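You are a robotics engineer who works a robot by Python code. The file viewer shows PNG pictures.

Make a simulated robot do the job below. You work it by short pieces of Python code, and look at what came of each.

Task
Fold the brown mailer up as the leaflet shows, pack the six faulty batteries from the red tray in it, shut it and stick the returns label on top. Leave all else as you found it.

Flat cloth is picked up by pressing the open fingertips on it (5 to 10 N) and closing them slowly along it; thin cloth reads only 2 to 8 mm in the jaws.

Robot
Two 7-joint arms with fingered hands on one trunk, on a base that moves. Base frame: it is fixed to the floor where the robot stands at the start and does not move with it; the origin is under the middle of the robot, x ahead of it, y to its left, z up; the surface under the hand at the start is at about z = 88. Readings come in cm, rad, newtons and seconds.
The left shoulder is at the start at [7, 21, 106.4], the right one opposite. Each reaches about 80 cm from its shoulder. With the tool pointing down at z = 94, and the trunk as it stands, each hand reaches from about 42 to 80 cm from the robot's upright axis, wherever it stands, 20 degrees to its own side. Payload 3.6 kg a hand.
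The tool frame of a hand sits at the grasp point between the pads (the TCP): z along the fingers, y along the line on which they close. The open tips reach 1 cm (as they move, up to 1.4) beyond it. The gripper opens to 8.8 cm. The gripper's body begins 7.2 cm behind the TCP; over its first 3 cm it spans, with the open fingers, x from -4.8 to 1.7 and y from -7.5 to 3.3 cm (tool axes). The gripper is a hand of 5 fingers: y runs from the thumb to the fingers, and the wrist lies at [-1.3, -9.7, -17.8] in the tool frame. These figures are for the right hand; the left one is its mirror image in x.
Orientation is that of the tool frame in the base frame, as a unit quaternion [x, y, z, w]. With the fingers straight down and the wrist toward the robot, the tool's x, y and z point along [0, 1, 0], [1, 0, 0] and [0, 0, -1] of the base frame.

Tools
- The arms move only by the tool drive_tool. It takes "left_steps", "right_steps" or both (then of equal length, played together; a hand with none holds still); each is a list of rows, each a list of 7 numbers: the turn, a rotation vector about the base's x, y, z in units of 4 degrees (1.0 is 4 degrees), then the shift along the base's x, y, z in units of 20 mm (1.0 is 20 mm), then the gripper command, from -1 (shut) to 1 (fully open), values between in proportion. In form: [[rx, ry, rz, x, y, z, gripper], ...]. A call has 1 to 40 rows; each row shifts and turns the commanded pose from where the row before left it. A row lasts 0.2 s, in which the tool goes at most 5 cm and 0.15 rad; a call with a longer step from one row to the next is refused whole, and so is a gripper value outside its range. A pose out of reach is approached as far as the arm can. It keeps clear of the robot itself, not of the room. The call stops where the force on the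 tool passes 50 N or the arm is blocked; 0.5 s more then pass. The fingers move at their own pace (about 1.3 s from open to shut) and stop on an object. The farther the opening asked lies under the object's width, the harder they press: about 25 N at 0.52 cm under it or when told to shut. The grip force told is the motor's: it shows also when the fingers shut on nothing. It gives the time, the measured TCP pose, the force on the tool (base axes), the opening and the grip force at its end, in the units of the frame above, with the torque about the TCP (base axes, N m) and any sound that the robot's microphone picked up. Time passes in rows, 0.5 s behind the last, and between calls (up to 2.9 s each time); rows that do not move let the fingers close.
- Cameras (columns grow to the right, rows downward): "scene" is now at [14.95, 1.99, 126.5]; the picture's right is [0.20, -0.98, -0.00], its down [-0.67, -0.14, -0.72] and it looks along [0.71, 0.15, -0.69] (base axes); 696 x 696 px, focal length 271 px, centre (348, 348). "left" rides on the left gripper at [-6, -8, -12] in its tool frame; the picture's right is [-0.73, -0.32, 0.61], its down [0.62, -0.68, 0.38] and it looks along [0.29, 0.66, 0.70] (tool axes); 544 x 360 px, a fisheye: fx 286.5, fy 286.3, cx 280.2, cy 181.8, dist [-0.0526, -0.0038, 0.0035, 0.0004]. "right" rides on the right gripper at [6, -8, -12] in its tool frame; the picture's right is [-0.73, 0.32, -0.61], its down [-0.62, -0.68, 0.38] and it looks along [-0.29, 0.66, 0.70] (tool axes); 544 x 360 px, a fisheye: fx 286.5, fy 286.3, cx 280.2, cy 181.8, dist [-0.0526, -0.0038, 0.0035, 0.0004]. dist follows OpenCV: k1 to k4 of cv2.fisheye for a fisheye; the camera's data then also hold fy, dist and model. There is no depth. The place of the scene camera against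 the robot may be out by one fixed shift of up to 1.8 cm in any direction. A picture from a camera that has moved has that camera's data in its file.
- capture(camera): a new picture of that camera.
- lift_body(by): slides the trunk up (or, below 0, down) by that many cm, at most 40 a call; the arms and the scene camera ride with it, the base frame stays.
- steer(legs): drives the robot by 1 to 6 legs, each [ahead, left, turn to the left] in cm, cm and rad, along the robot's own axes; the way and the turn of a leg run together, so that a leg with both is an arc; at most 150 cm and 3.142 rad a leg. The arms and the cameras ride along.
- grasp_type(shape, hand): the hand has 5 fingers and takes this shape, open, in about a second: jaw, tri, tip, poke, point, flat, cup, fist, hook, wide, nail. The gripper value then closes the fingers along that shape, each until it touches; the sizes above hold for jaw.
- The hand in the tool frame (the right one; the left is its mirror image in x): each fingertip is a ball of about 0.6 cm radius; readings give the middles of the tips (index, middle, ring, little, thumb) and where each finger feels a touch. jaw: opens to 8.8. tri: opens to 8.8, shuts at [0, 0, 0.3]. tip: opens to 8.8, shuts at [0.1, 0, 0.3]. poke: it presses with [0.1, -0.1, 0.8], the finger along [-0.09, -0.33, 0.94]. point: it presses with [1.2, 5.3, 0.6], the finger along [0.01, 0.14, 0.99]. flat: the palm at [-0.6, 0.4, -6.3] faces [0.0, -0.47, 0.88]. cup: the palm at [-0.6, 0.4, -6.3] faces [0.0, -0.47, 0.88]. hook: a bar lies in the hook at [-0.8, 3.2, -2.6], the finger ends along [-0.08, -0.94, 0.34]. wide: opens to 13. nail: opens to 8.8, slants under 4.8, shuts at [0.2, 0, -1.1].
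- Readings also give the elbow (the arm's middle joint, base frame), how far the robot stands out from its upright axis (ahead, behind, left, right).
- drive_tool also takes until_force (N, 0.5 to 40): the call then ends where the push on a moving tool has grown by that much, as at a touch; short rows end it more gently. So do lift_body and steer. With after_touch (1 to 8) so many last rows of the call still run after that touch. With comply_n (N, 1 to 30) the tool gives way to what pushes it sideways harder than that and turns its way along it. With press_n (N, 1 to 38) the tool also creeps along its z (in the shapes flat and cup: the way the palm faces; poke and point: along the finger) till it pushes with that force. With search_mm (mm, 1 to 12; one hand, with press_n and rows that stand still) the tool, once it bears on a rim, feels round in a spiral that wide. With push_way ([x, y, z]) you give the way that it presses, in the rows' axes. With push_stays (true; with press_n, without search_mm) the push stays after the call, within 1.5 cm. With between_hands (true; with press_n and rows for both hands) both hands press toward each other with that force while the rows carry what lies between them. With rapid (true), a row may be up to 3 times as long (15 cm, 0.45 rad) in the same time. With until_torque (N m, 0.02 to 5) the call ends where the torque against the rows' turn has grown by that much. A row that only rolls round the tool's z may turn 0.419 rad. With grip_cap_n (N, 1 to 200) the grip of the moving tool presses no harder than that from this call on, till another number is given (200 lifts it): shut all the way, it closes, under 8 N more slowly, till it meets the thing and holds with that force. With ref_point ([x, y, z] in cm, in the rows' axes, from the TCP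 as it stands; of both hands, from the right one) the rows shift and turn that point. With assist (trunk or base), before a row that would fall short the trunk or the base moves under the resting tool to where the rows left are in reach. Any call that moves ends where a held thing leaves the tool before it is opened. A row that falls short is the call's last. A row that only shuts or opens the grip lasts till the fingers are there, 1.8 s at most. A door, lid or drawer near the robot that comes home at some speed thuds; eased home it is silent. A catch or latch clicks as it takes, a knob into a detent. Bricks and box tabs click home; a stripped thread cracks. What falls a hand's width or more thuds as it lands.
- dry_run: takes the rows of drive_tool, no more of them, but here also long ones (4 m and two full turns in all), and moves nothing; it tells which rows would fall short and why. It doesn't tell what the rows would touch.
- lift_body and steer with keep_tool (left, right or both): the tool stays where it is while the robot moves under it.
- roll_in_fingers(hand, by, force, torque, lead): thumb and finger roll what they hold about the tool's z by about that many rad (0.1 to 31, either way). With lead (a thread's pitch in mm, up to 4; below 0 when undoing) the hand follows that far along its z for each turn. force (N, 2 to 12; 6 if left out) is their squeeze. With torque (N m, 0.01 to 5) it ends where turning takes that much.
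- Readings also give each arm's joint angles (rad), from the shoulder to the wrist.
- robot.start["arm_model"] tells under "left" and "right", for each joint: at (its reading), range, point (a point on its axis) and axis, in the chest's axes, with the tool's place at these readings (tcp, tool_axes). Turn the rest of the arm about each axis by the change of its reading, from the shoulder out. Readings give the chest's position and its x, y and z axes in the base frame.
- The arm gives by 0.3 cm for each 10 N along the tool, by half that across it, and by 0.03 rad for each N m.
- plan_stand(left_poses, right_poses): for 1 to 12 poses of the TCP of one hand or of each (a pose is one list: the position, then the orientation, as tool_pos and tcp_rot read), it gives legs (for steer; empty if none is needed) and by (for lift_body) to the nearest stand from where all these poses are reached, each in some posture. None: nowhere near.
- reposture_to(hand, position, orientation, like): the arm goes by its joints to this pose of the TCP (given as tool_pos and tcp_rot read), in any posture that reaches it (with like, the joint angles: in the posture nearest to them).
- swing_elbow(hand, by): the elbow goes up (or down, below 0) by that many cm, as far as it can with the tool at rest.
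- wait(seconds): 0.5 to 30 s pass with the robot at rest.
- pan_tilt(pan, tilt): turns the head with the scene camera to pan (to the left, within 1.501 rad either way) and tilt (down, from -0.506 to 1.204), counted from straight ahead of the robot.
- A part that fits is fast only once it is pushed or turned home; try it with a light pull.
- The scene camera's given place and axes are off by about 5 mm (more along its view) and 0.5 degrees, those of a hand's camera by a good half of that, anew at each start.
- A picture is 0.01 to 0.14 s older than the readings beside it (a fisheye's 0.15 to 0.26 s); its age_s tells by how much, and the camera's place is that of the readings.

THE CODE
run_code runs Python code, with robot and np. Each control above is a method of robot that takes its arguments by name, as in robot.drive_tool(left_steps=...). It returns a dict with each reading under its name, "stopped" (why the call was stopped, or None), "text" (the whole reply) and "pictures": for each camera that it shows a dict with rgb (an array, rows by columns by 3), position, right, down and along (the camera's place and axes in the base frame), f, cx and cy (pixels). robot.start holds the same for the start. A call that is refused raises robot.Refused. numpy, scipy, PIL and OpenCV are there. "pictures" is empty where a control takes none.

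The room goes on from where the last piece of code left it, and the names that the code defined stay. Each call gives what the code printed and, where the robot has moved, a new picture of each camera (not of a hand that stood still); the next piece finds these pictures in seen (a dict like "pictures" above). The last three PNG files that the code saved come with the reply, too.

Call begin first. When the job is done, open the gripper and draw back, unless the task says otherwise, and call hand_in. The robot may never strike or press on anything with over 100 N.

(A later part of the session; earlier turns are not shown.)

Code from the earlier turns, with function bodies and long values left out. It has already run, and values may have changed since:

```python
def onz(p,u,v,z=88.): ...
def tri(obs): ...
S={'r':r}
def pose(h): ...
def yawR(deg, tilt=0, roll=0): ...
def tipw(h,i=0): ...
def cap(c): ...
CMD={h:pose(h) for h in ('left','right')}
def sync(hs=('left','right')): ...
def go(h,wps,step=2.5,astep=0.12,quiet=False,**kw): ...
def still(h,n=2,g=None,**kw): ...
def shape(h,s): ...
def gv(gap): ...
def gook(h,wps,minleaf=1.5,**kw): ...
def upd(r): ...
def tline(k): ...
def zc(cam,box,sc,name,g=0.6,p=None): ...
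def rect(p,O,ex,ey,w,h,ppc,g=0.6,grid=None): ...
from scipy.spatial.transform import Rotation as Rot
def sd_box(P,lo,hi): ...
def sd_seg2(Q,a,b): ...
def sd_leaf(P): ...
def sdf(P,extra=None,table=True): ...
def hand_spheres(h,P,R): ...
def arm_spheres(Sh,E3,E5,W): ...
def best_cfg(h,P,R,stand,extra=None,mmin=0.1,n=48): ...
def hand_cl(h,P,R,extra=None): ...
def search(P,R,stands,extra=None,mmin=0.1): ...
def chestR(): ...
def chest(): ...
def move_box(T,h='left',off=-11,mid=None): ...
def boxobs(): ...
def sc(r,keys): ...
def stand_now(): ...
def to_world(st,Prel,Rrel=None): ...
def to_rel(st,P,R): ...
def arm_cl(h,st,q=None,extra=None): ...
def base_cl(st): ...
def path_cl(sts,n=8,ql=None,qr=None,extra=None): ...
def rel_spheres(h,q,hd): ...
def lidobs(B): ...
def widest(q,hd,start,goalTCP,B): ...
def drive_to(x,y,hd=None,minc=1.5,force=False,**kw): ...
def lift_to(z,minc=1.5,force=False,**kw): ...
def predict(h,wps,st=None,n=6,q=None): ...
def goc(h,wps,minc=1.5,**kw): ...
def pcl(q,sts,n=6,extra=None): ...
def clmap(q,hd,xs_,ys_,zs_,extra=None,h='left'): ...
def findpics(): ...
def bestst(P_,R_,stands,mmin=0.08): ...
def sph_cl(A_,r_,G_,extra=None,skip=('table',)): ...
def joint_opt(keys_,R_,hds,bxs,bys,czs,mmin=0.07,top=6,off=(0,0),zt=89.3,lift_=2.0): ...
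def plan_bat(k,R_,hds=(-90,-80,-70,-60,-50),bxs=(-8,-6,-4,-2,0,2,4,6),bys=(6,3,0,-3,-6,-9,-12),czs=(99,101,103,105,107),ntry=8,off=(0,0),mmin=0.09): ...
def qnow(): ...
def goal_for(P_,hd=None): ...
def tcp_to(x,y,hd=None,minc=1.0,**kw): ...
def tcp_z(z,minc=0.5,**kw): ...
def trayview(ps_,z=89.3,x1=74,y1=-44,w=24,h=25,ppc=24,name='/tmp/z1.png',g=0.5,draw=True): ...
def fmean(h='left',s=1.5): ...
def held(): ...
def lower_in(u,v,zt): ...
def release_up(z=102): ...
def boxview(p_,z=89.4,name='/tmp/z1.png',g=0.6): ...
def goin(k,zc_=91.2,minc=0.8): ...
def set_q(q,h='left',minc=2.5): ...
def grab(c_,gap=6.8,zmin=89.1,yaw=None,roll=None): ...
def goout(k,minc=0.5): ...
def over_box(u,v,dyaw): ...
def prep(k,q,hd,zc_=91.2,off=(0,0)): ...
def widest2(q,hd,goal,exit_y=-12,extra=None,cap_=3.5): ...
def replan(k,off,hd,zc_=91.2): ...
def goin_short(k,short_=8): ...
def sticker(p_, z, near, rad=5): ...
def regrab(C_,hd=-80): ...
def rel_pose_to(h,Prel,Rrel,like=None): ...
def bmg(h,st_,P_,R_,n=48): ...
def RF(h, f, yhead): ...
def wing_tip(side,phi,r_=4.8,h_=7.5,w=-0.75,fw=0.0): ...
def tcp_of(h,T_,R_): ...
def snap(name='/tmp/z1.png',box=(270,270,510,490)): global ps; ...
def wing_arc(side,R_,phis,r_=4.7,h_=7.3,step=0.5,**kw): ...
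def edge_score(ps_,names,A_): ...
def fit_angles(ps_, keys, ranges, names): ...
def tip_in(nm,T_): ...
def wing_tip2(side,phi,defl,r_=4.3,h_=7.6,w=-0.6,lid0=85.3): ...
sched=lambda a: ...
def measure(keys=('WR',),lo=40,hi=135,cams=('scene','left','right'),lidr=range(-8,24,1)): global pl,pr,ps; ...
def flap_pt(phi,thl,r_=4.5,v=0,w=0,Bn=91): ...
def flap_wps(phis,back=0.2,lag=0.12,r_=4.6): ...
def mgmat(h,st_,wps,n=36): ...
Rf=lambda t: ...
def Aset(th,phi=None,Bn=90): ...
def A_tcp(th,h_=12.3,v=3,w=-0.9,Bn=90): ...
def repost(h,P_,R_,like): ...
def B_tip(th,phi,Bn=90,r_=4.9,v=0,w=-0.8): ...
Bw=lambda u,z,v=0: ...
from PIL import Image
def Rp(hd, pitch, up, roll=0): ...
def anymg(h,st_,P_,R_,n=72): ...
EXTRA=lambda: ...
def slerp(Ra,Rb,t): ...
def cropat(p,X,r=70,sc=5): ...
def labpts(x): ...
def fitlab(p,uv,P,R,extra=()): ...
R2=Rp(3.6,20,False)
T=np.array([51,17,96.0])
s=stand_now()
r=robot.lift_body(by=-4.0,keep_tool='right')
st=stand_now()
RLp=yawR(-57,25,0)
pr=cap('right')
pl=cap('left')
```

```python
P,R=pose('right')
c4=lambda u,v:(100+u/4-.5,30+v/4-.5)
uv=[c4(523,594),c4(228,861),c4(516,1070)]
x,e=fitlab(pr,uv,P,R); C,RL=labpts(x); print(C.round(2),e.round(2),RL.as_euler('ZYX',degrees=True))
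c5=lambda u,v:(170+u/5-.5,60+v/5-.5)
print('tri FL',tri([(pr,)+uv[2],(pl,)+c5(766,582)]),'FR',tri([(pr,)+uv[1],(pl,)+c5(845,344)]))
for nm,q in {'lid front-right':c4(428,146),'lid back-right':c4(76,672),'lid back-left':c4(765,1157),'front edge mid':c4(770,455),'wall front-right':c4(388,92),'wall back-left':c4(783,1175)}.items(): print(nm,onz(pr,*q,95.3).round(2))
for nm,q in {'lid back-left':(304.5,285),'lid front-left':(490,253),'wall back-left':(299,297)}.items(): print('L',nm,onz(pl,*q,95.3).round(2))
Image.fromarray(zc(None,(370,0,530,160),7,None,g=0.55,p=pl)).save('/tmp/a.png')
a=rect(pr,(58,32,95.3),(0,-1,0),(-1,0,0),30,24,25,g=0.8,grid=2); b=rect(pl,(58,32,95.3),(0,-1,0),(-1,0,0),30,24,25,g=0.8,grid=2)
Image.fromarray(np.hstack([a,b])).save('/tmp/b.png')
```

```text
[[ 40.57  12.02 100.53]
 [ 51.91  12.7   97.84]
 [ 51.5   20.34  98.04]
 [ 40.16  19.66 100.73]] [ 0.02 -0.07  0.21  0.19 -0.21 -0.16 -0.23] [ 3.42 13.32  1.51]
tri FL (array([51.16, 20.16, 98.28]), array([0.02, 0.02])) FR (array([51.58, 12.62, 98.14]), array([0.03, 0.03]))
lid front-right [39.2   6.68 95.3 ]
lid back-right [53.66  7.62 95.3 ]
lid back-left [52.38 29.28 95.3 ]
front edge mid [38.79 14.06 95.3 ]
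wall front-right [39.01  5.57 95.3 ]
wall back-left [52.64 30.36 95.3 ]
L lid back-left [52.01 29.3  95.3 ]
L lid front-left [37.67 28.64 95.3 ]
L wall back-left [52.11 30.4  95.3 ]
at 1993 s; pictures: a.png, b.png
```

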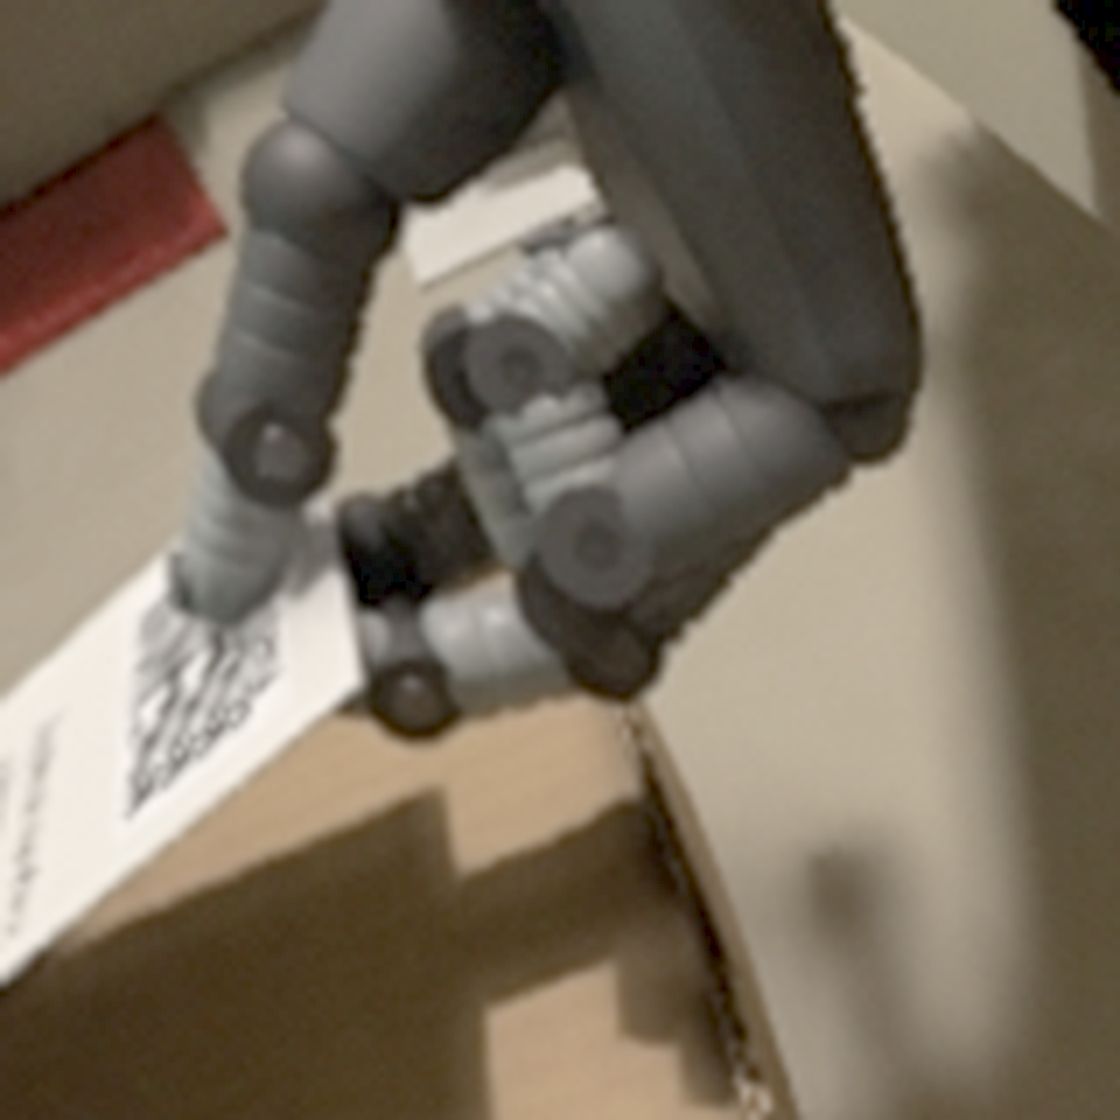

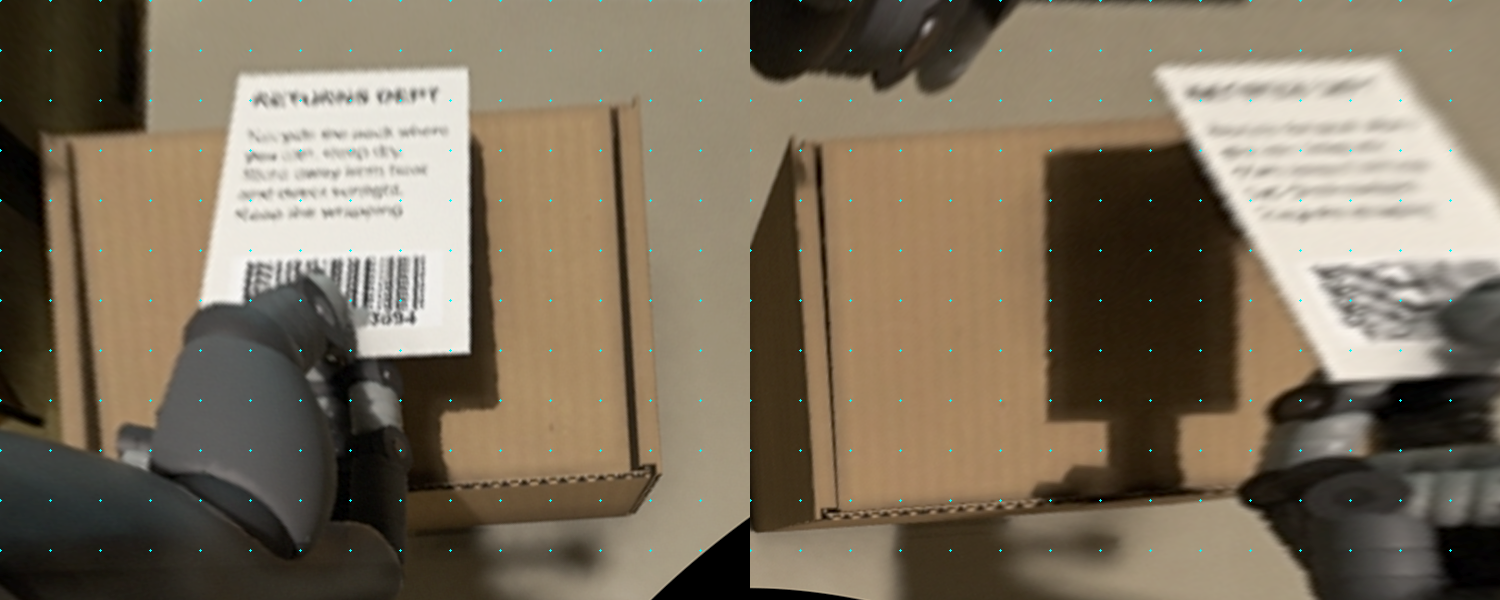

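```python
R3=Rp(3.8,20,False,roll=-1.2)
_=go('right',[([41.6,16.05,98.6],R3,-1)],step=0.4,until_force=2.5)
_=still('right',2); pl0=cap('left')
_=go('right',[([41.6,16.05,97.8],R3,-1)],step=0.2,until_force=2.5)
_=still('right',4); print(S['r']['right_mean force'])
pr=cap('right'); pl=cap('left')
Image.fromarray(np.hstack([zc(None,(310,20,520,230),4,None,g=0.6,p=p) for p in (pl0,pl)])).save('/tmp/a.png')
Image.fromarray(zc(None,(90,40,380,350),3,None,g=0.8,p=pr)).save('/tmp/b.png')
```

```text
R [41.64 16.05 98.53] err [ 0.04 -0.   -0.07] 0.00 F [0.3, -0.1, 0.0] gap 0.0 gf 7.7 mg 0.24 ('touch', [[0.83, 0.0, 0.25], [-0.82, 0.03, 0.3], None, None, [0.01, 0.04, 0.25]])
  R [41.64 16.05 98.54] err [ 0.04 -0.   -0.06] 0.00 F [-0.5, 0.3, 0.3] gap 0.0 gf 8.3 mg 0.24 ('touch', [[0.7, -0.06, 0.25], [-0.63, -0.12, 0.23], None, None, [0.02, -0.08, 0.23]])
  EXTRA {'stopped in row 4 (right hand)': "the force on the tool changed by as much as was asked; the commanded pose now lies on the row's line, as far along as the tool got"}
STOPPED: stopped in row 4 (right hand): the force on the tool changed by as much as was asked; the commanded pose now lies on the row's line, as far along as the tool got
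  R [41.61 16.13 97.66] err [0. 0. 0.] 0.00 F [-0.2, 0.6, 0.7] gap 0.0 gf 8.5 mg 0.26 ('touch', [[0.75, -0.08, 0.2], [-0.72, -0.06, 0.21], None, None, [-0.01, -0.04, 0.17]])
  R [41.61 16.13 97.68] err [0.   0.   0.02] 0.00 F [-0.1, 0.3, 1.5] gap 0.0 gf 7.5 mg 0.26 ('touch', [[0.78, 0.05, 0.27], [-0.75, -0.09, 0.2], None, None, [0.03, -0.14, 0.23]])
[-0.31, -0.11, 0.26]
at 1998 s; pictures: scene, right, a.png, b.png
```

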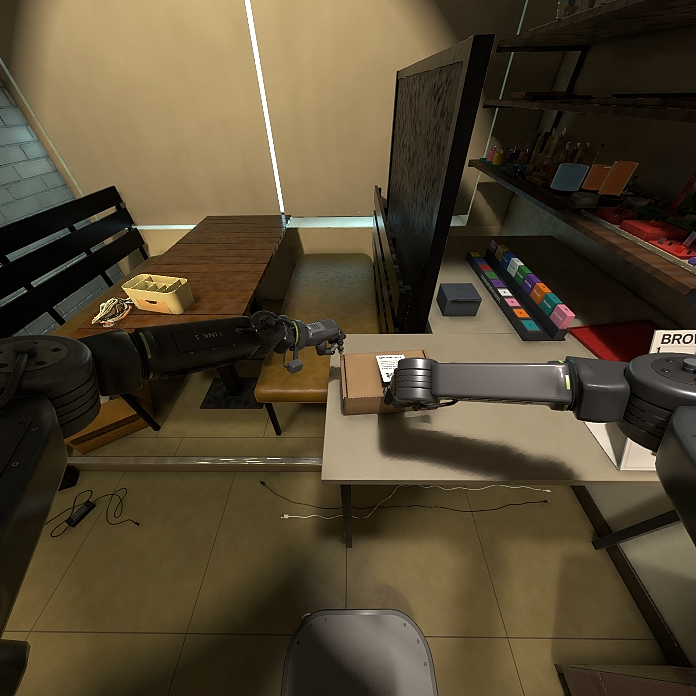

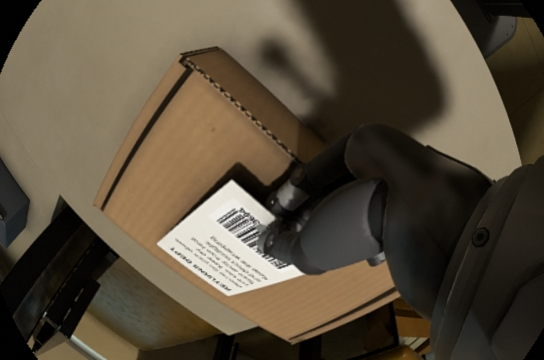

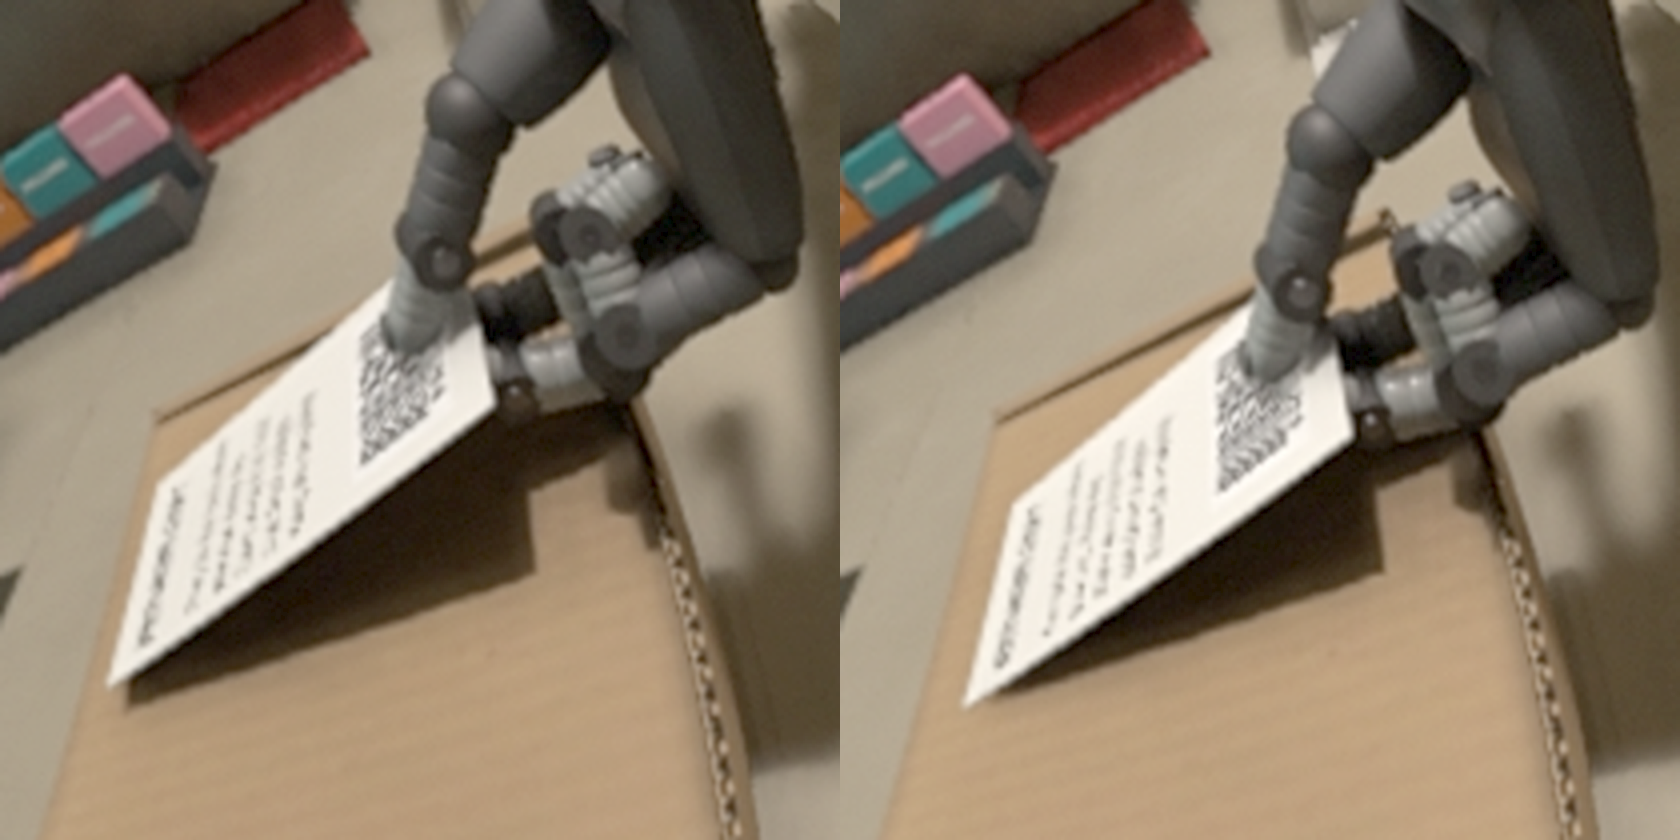

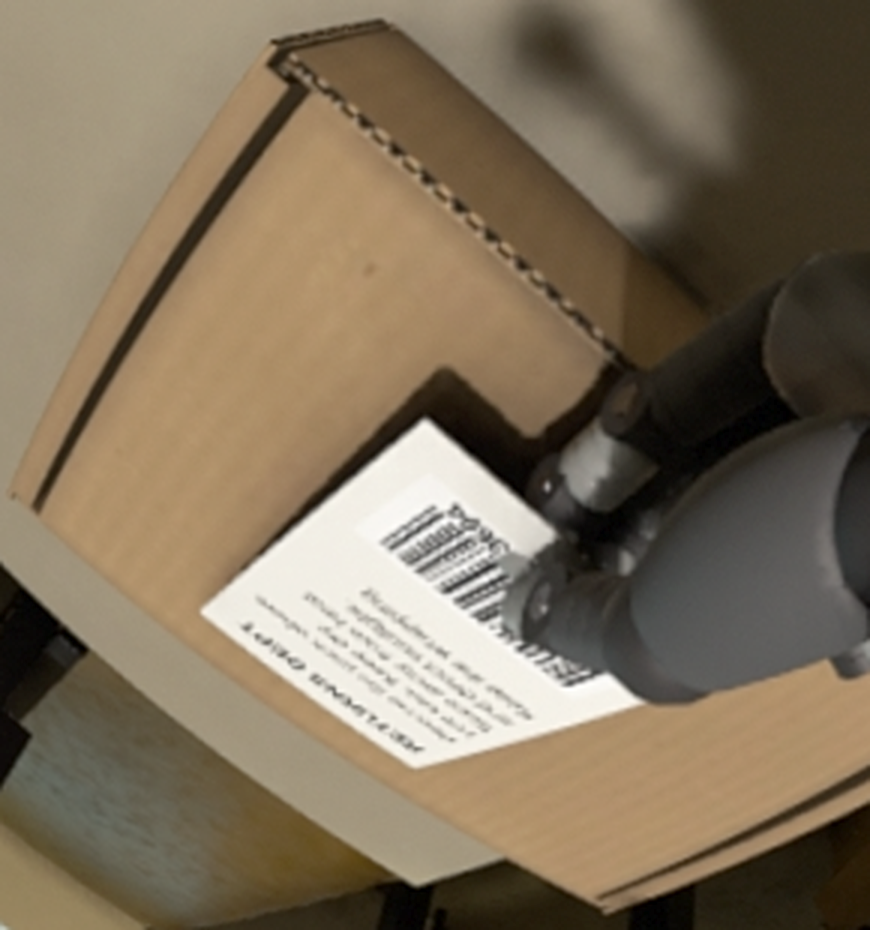

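```python
_=still('right',5,g=gv(1.0)); print(tline('right_fingertips'))
pl0=cap('left')
_=go('right',[(CMD['right'][0]+[-0.5,-0.03,0],R3,gv(1.0))],step=0.25)
_=still('right',3)
pr=cap('right'); pl1=cap('left')
Image.fromarray(np.hstack([zc(None,(310,20,520,230),4,None,g=0.6,p=p) for p in (pl0,pl1)])).save('/tmp/a.png')
```

```text
R [41.59 16.23 97.93] err [-0.02  0.1   0.27] 0.00 F [-1.0, 3.8, 6.7] gap 1.12 gf 0.0 mg 0.26 ('touch', [None, [-0.36, 3.73, -1.71], None, None, None])
right_fingertips: [[0.72, 1.12, 0.4], [-0.72, 1.27, 0.41], [-2.04, -0.6, -4.7], [-2.99, -0.71, -5.21], [-0.06, -1.23, 0.14]]
  R [41.15 16.06 97.8 ] err [ 0.04 -0.04  0.14] 0.01 F [0.5, 2.6, 2.9] gap 1.1 gf 0.1 mg 0.26 ('touch', [None, [-0.23, 3.49, -1.62], None, None, None])
  R [41.12 16.06 97.8 ] err [ 0.01 -0.04  0.14] 0.01 F [0.7, 2.3, 1.4] gap 1.06 gf 0.1 mg 0.25 ('touch', [None, [-0.17, 3.51, -1.58], None, None, None])
at 2002 s; pictures: scene, right, a.png
```

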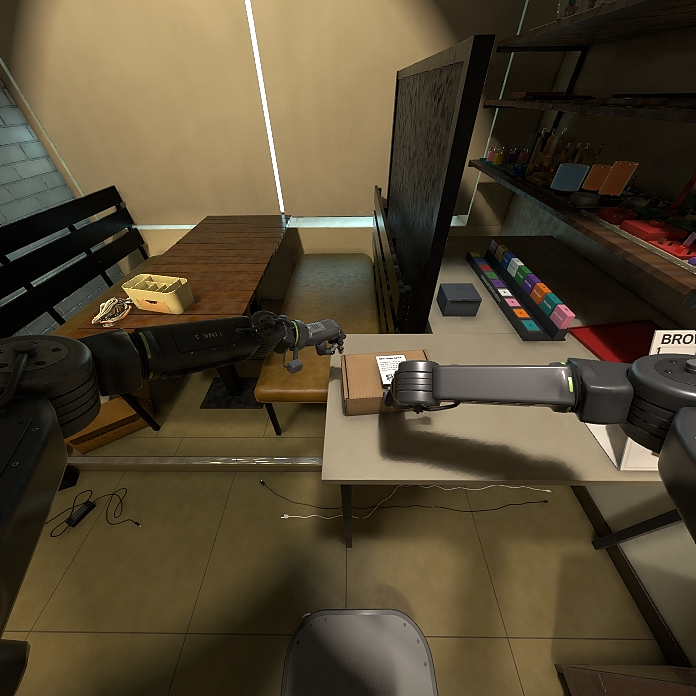

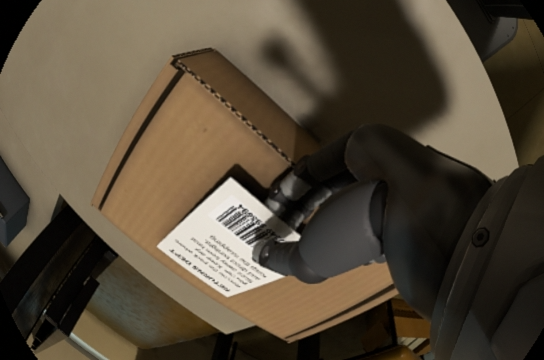

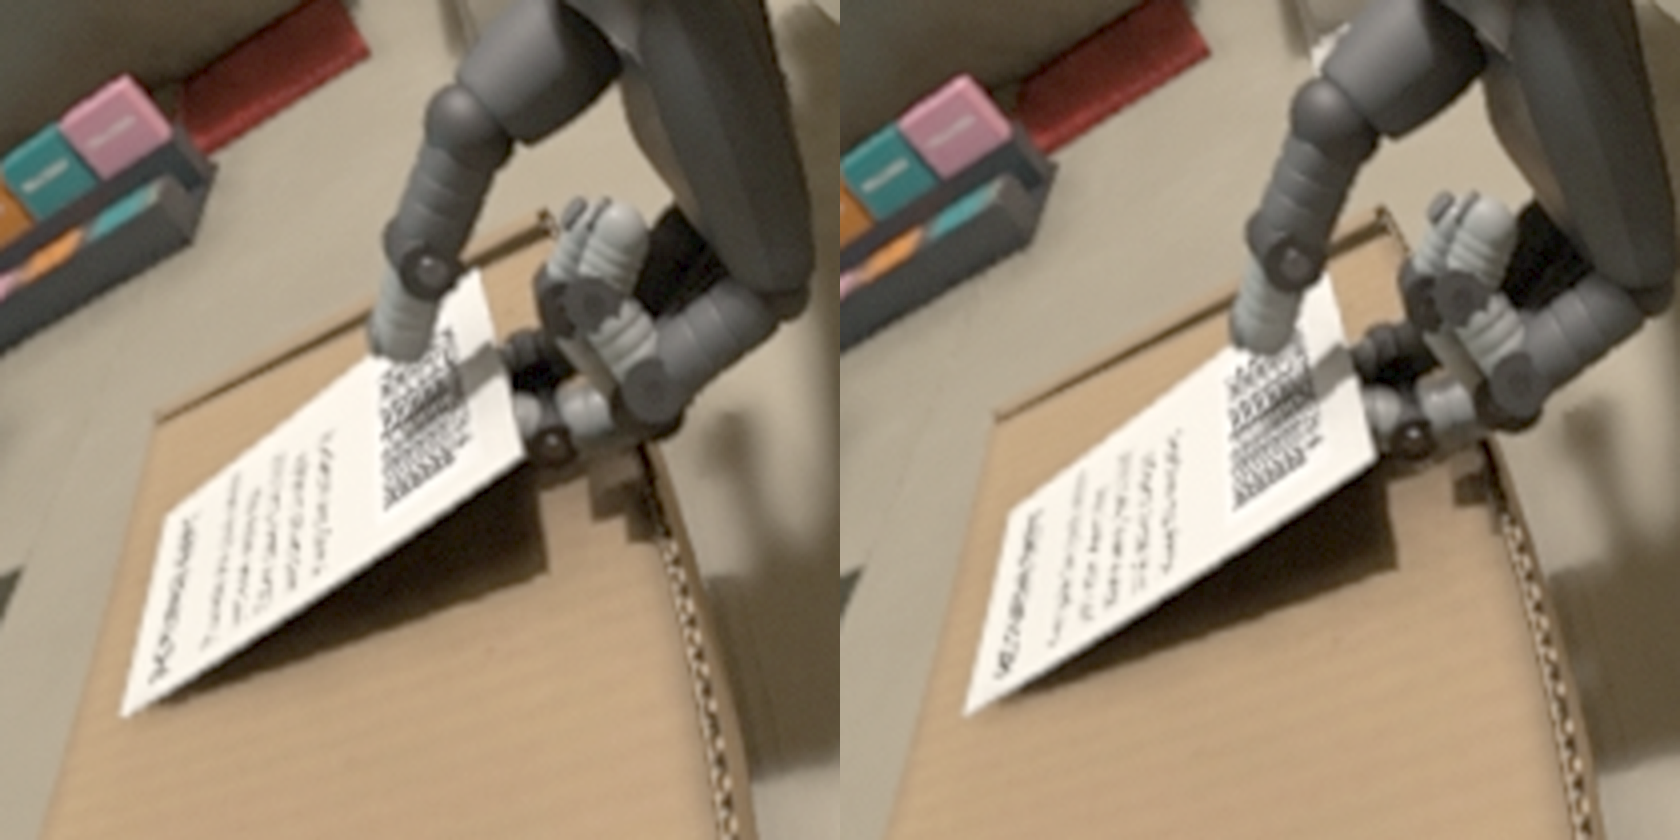

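```python
_=go('right',[(CMD['right'][0]+[-0.6,-0.04,0.25],R3,gv(1.0))],step=0.3)
_=still('right',3)
pr=cap('right'); pl2=cap('left')
Image.fromarray(np.hstack([zc(None,(310,20,520,230),4,None,g=0.6,p=p) for p in (pl1,pl2)])).save('/tmp/a.png')
```

```text
R [40.47 15.92 98.03] err [-0.04 -0.14  0.12] 0.01 F [0.2, 0.1, -1.0] gap 1.07 gf 0.1 mg 0.24 ('touch', [None, [-0.31, 3.37, -1.09], None, None, None])
  R [40.46 15.96 98.04] err [-0.05 -0.1   0.13] 0.01 F [-0.3, -0.3, -0.2] gap 1.08 gf 0.1 mg 0.24
at 2004 s; pictures: scene, right, a.png
```

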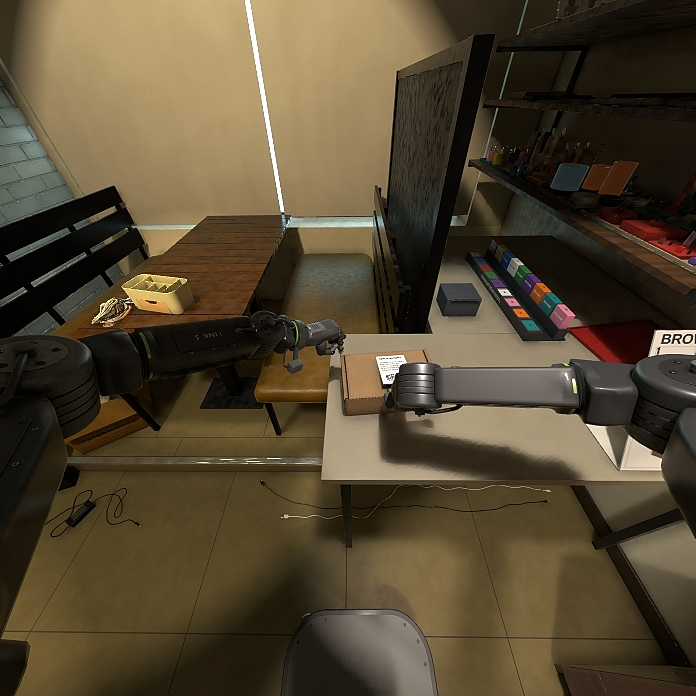

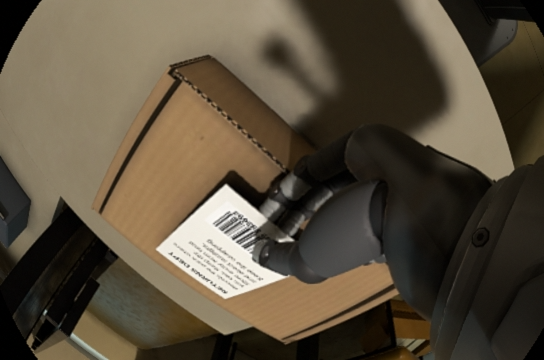

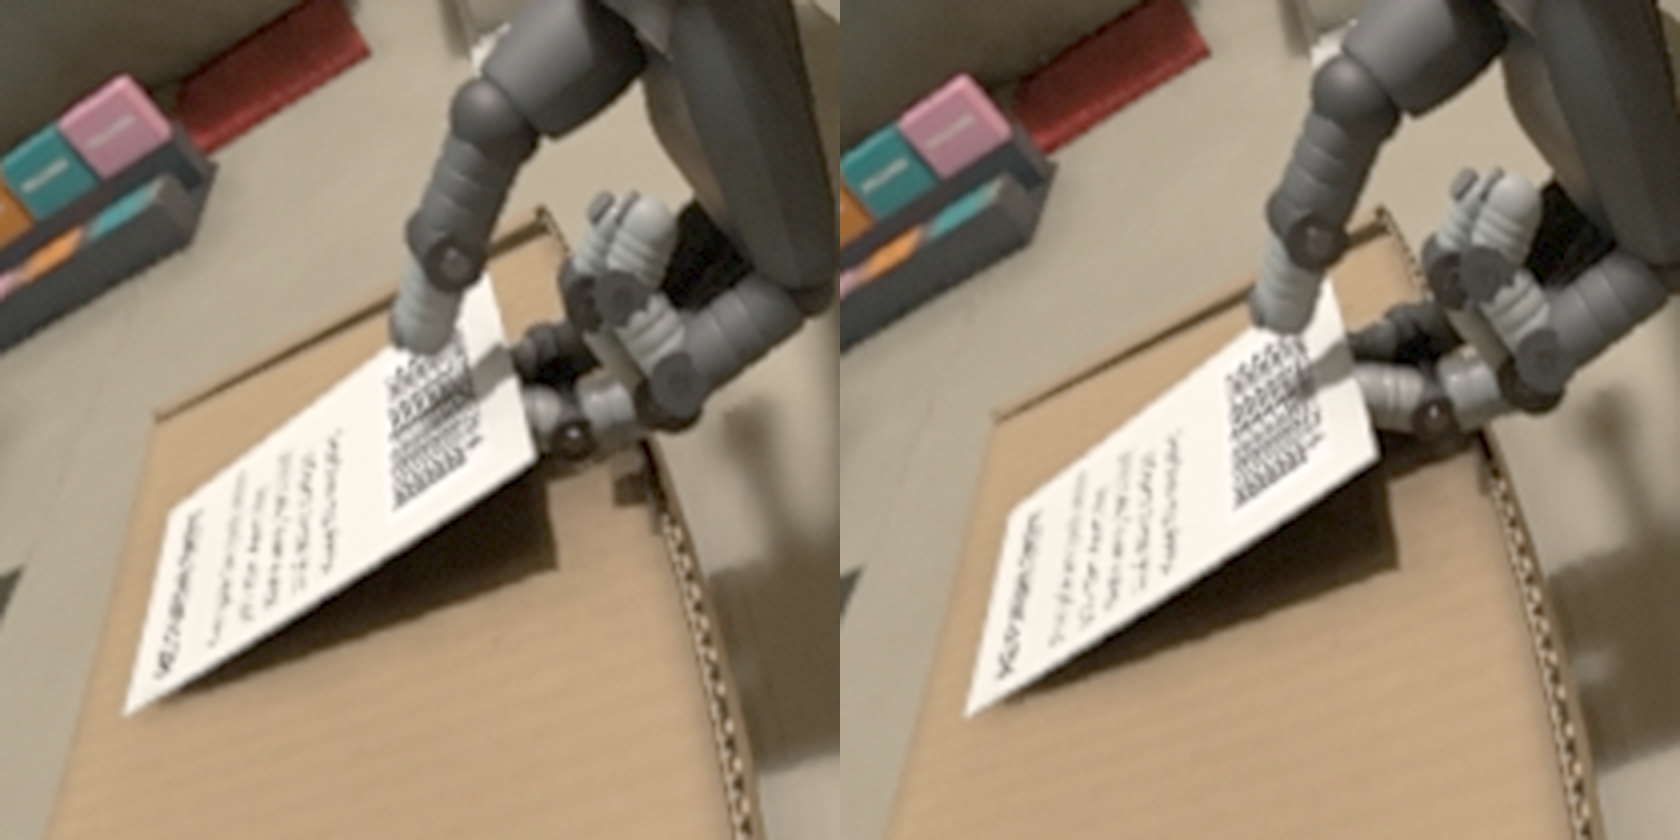

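```python
_=go('right',[(CMD['right'][0]+[-2.0,-0.13,0.0],R3,gv(1.0))],step=0.25)
_=still('right',3)
pr=cap('right'); pl3=cap('left')
Image.fromarray(np.hstack([zc(None,(310,20,520,230),4,None,g=0.6,p=p) for p in (pl2,pl3)])).save('/tmp/a.png')
```

```text
R [38.34 15.85 98.11] err [-0.17 -0.08  0.2 ] 0.01 F [-0.5, 0.3, 0.8] gap 1.08 gf 0.1 mg 0.20 
  R [38.35 15.85 98.1 ] err [-0.16 -0.08  0.19] 0.01 F [-0.2, 0.8, -0.5] gap 1.08 gf 0.1 mg 0.20
at 2007 s; pictures: scene, right, a.png
```

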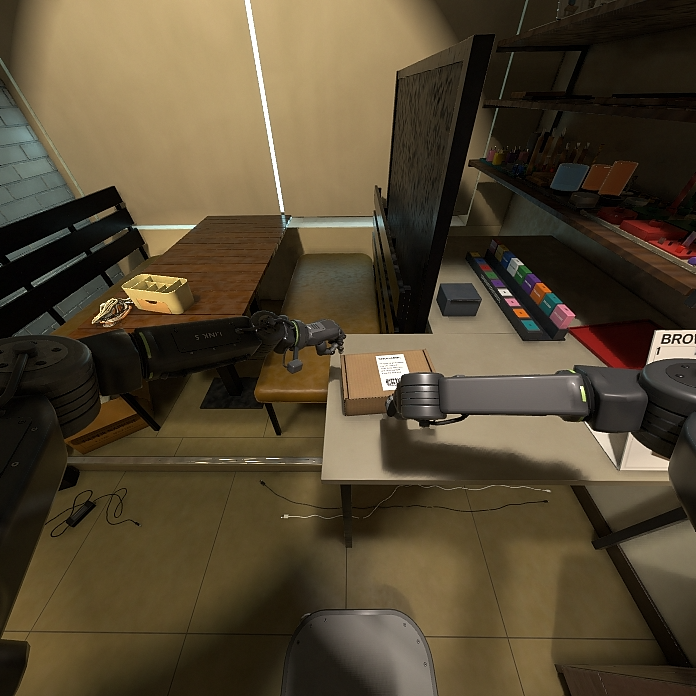

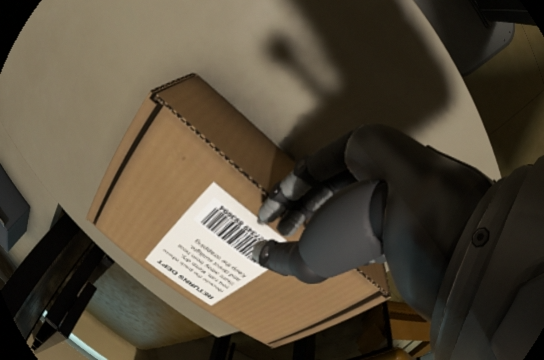

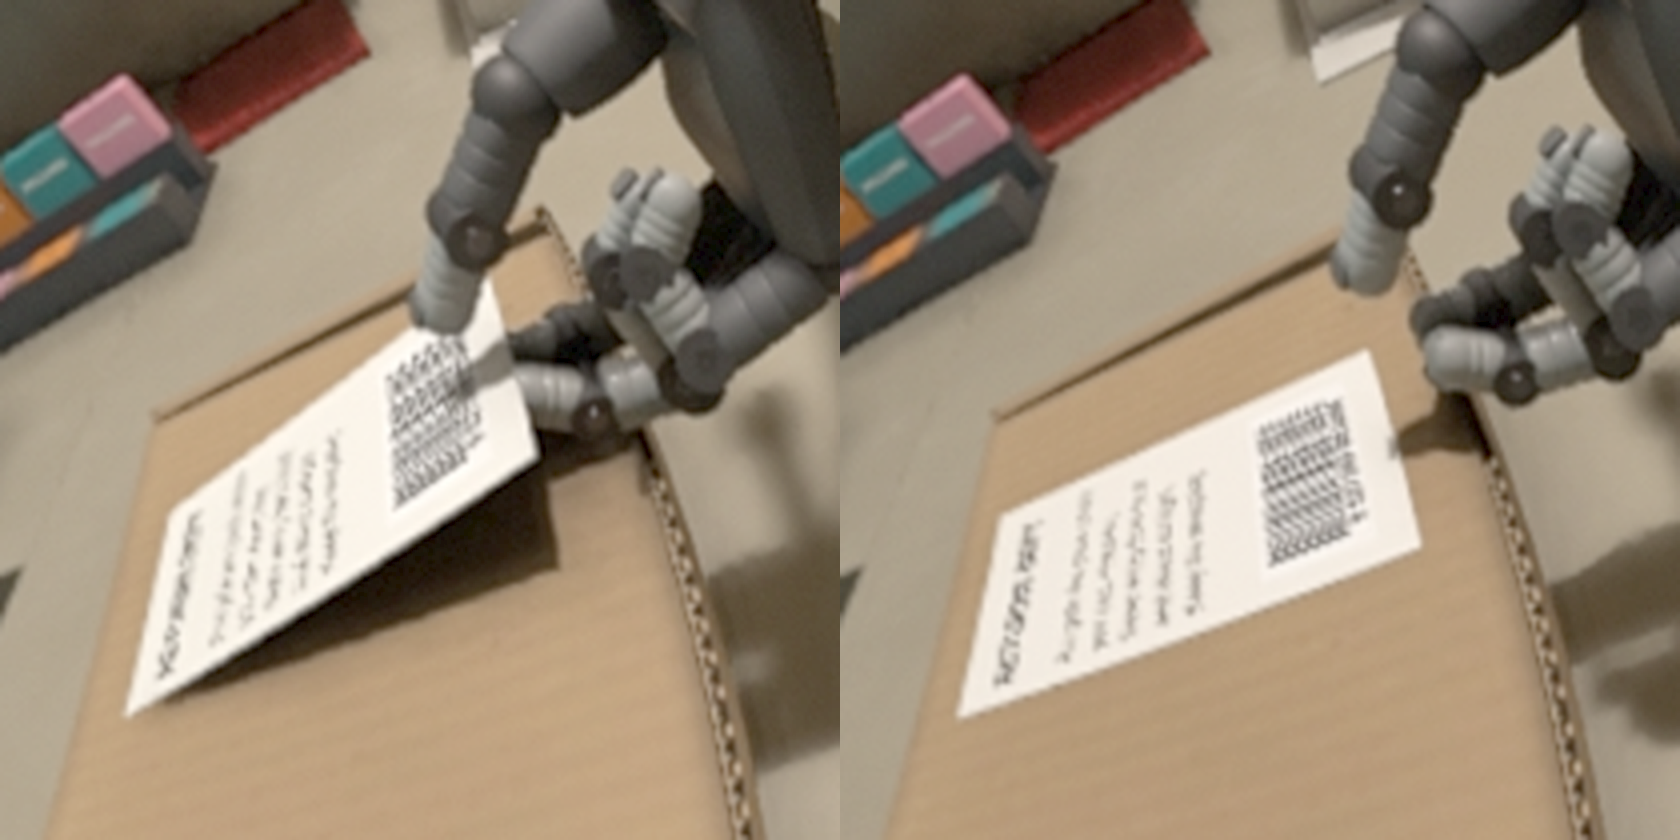

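```python
w=[([38,14,101.5],Rp(8,12,False)),([42,-2,104],Rp(20,5,False))]
print(predict('right',w))
_=go('right',w,step=1.5)
_=still('right',2); print(S['r']['right_joint angles'],S['r']['right_elbow'],arm_cl('right',stand_now(),None,EXTRA()))
pl=cap('left'); pr=cap('right'); ps=cap('scene')
cc=lambda u,v:(310+(u-840)/4-.5,20+v/4-.5)
LC=np.array([onz(pl3,*cc(*q),95.3) for q in [(1367,349),(1001,516),(957,718),(1422,545)]]); print(LC.round(2),LC.mean(0))
b=rect(pl,(58,32,95.3),(0,-1,0),(-1,0,0),30,24,25,g=0.8,grid=2); a=rect(ps,(58,32,95.3),(0,-1,0),(-1,0,0),30,24,25,g=0.8,grid=2)
Image.fromarray(np.hstack([a,b])).save('/tmp/b.png')
```

```text
[((0.4, 'box'), 0.2, [14.0, -14.0, 123.0]), ((1.4, 'box'), 0.26, [4.0, -22.0, 126.0])]
  R [ 41.86  -2.12 104.23] err [-0.14 -0.12  0.23] 0.01 F [-0.7, 0.0, -0.1] gap 1.08 gf 0.2 mg 0.48 
  R [ 41.85  -2.09 104.16] err [-0.15 -0.09  0.16] 0.01 F [0.5, -0.7, -0.5] gap 1.08 gf 0.1 mg 0.48 
[1.484, 1.216, -1.885, 1.916, -2.384, 0.489, 0.845] [3.46, -22.72, 126.27] (6.5, 'box')
[[40.36 12.46 95.3 ]
 [52.04 12.82 95.3 ]
 [51.36 20.51 95.3 ]
 [39.66 19.96 95.3 ]] [45.85 16.44 95.3 ]
at 2012 s; pictures: scene, right, b.png
```

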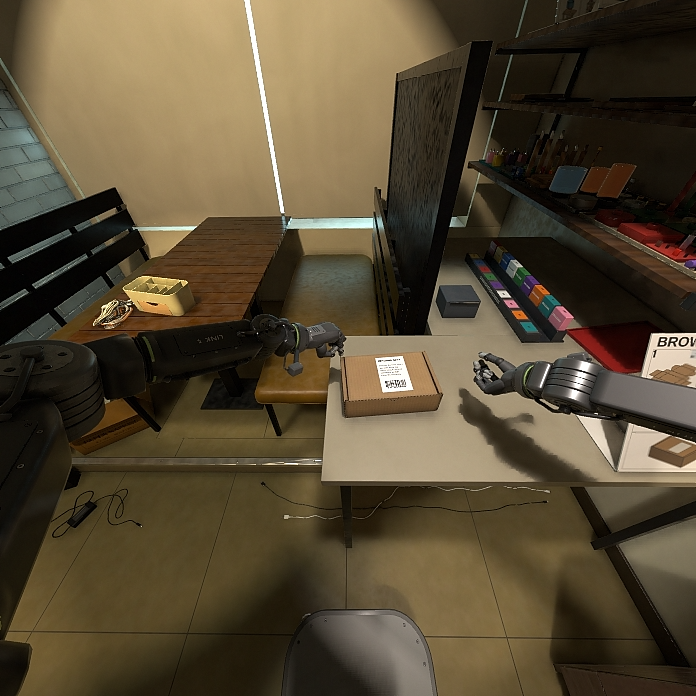

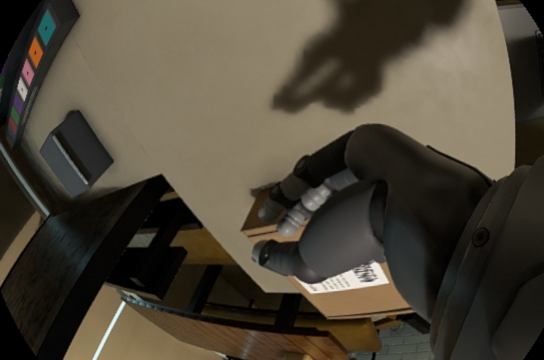

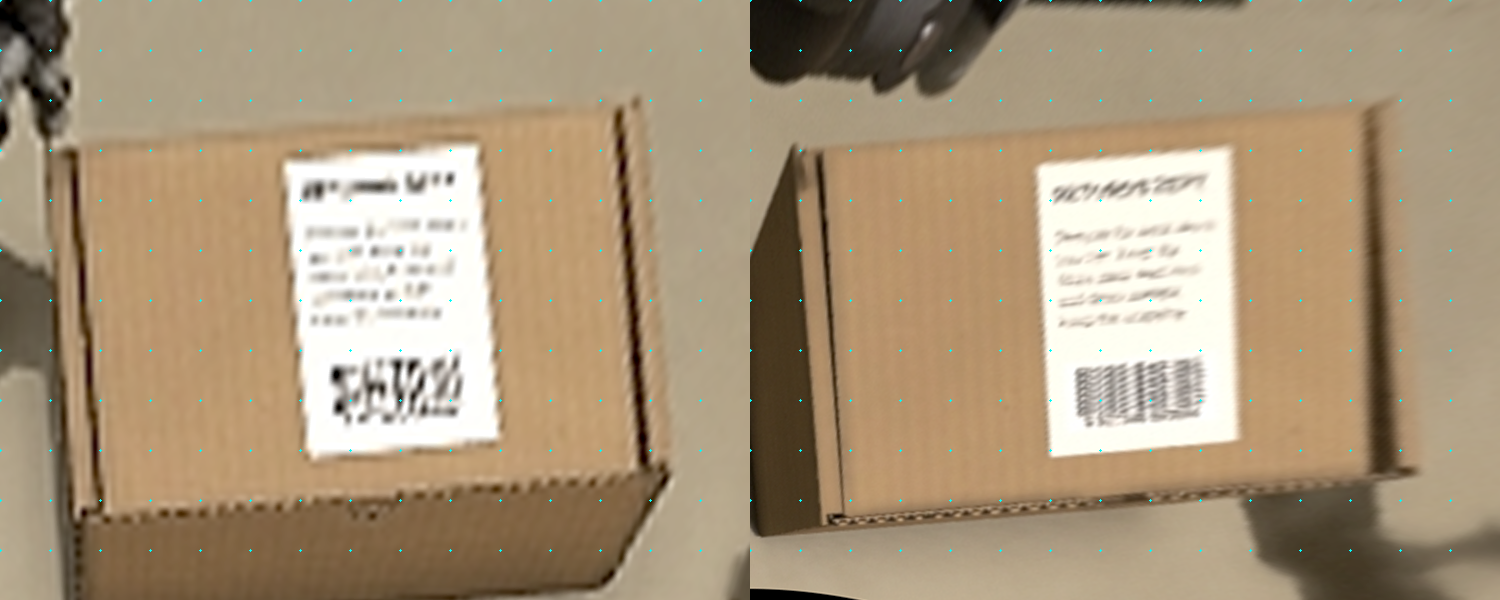

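```python
Cn=LC.mean(0); ex_=Rot.from_euler('z',3.5,degrees=True).apply([1,0,0]); ey_=np.cross([0,0,1],ex_)
tipL=np.array(S['r']['left_fingertips'][0]); print(tipL)
def presslab(a,b,n=6,rows=8):
    Tq=Cn+a*ex_+b*ey_+[0,0,0.6]; Pq=Tq-RLp.apply(tipL)
    _=gook('left',[(Pq+[0,0,2.0],RLp)],quiet=True,step=1.5)
    _=gook('left',[(Pq+[0,0,0.35],RLp)],quiet=True,step=0.5)
    r=still('left',rows,press_n=n,push_way=[0,0,-1]); tp=tipw('left',0); F=r.get('left_mean force')
    p=cap('left')
    _=go('left',[(pose('left')[0]+[0,0,2.0],RLp)],step=0.7,quiet=True)
    print((a,b),'tip',tp.round(2),'F',F,r.get('sound'),r['stopped']); return p
for a,b in [(0,0),(4.5,-2.6),(-4.5,-2.6),(4.5,2.6),(-4.5,2.6)]:
    Tq=Cn+a*ex_+b*ey_+[0,0,0.6]; print((a,b),anymg('left',stand_now(),Tq-RLp.apply(tipL),RLp)[:2])
p=presslab(0,0,rows=12)
Image.fromarray(zc(None,(200,90,520,360),4,None,g=0.7,p=p)).save('/tmp/a.png')
```

```text
[-0.25  0.08  0.14]
(0, 0) (0.6, array([ 1.19,  0.2 , -1.61,  1.03,  1.78, -0.24, -0.53]))
(4.5, -2.6) (0.28, array([ 1.2 , -0.12, -1.54,  0.4 , -0.72,  0.45,  1.89]))
(-4.5, -2.6) (0.63, array([ 1.12,  0.22, -1.54,  1.24,  1.02, -0.29,  0.17]))
(4.5, 2.6) (0.52, array([ 1.2 ,  0.12, -1.57,  0.71, -0.78,  0.38,  2.  ]))
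(-4.5, 2.6) (0.78, array([ 1.15,  0.38, -1.6 ,  1.36,  1.1 , -0.24,  0.14]))
  L [45.88 16.66 95.93] err [0. 0. 0.] 0.00 F [0.0, 1.9, 6.2] gap 0.02 gf 0.0 mg 0.59 ('touch', [[-0.27, 0.06, 0.77], None, None, None, None])
(0, 0) tip [45.74 16.41 95.84] F [0.22, 0.34, 4.45] None None
at 2020 s; pictures: scene, left, a.png
```

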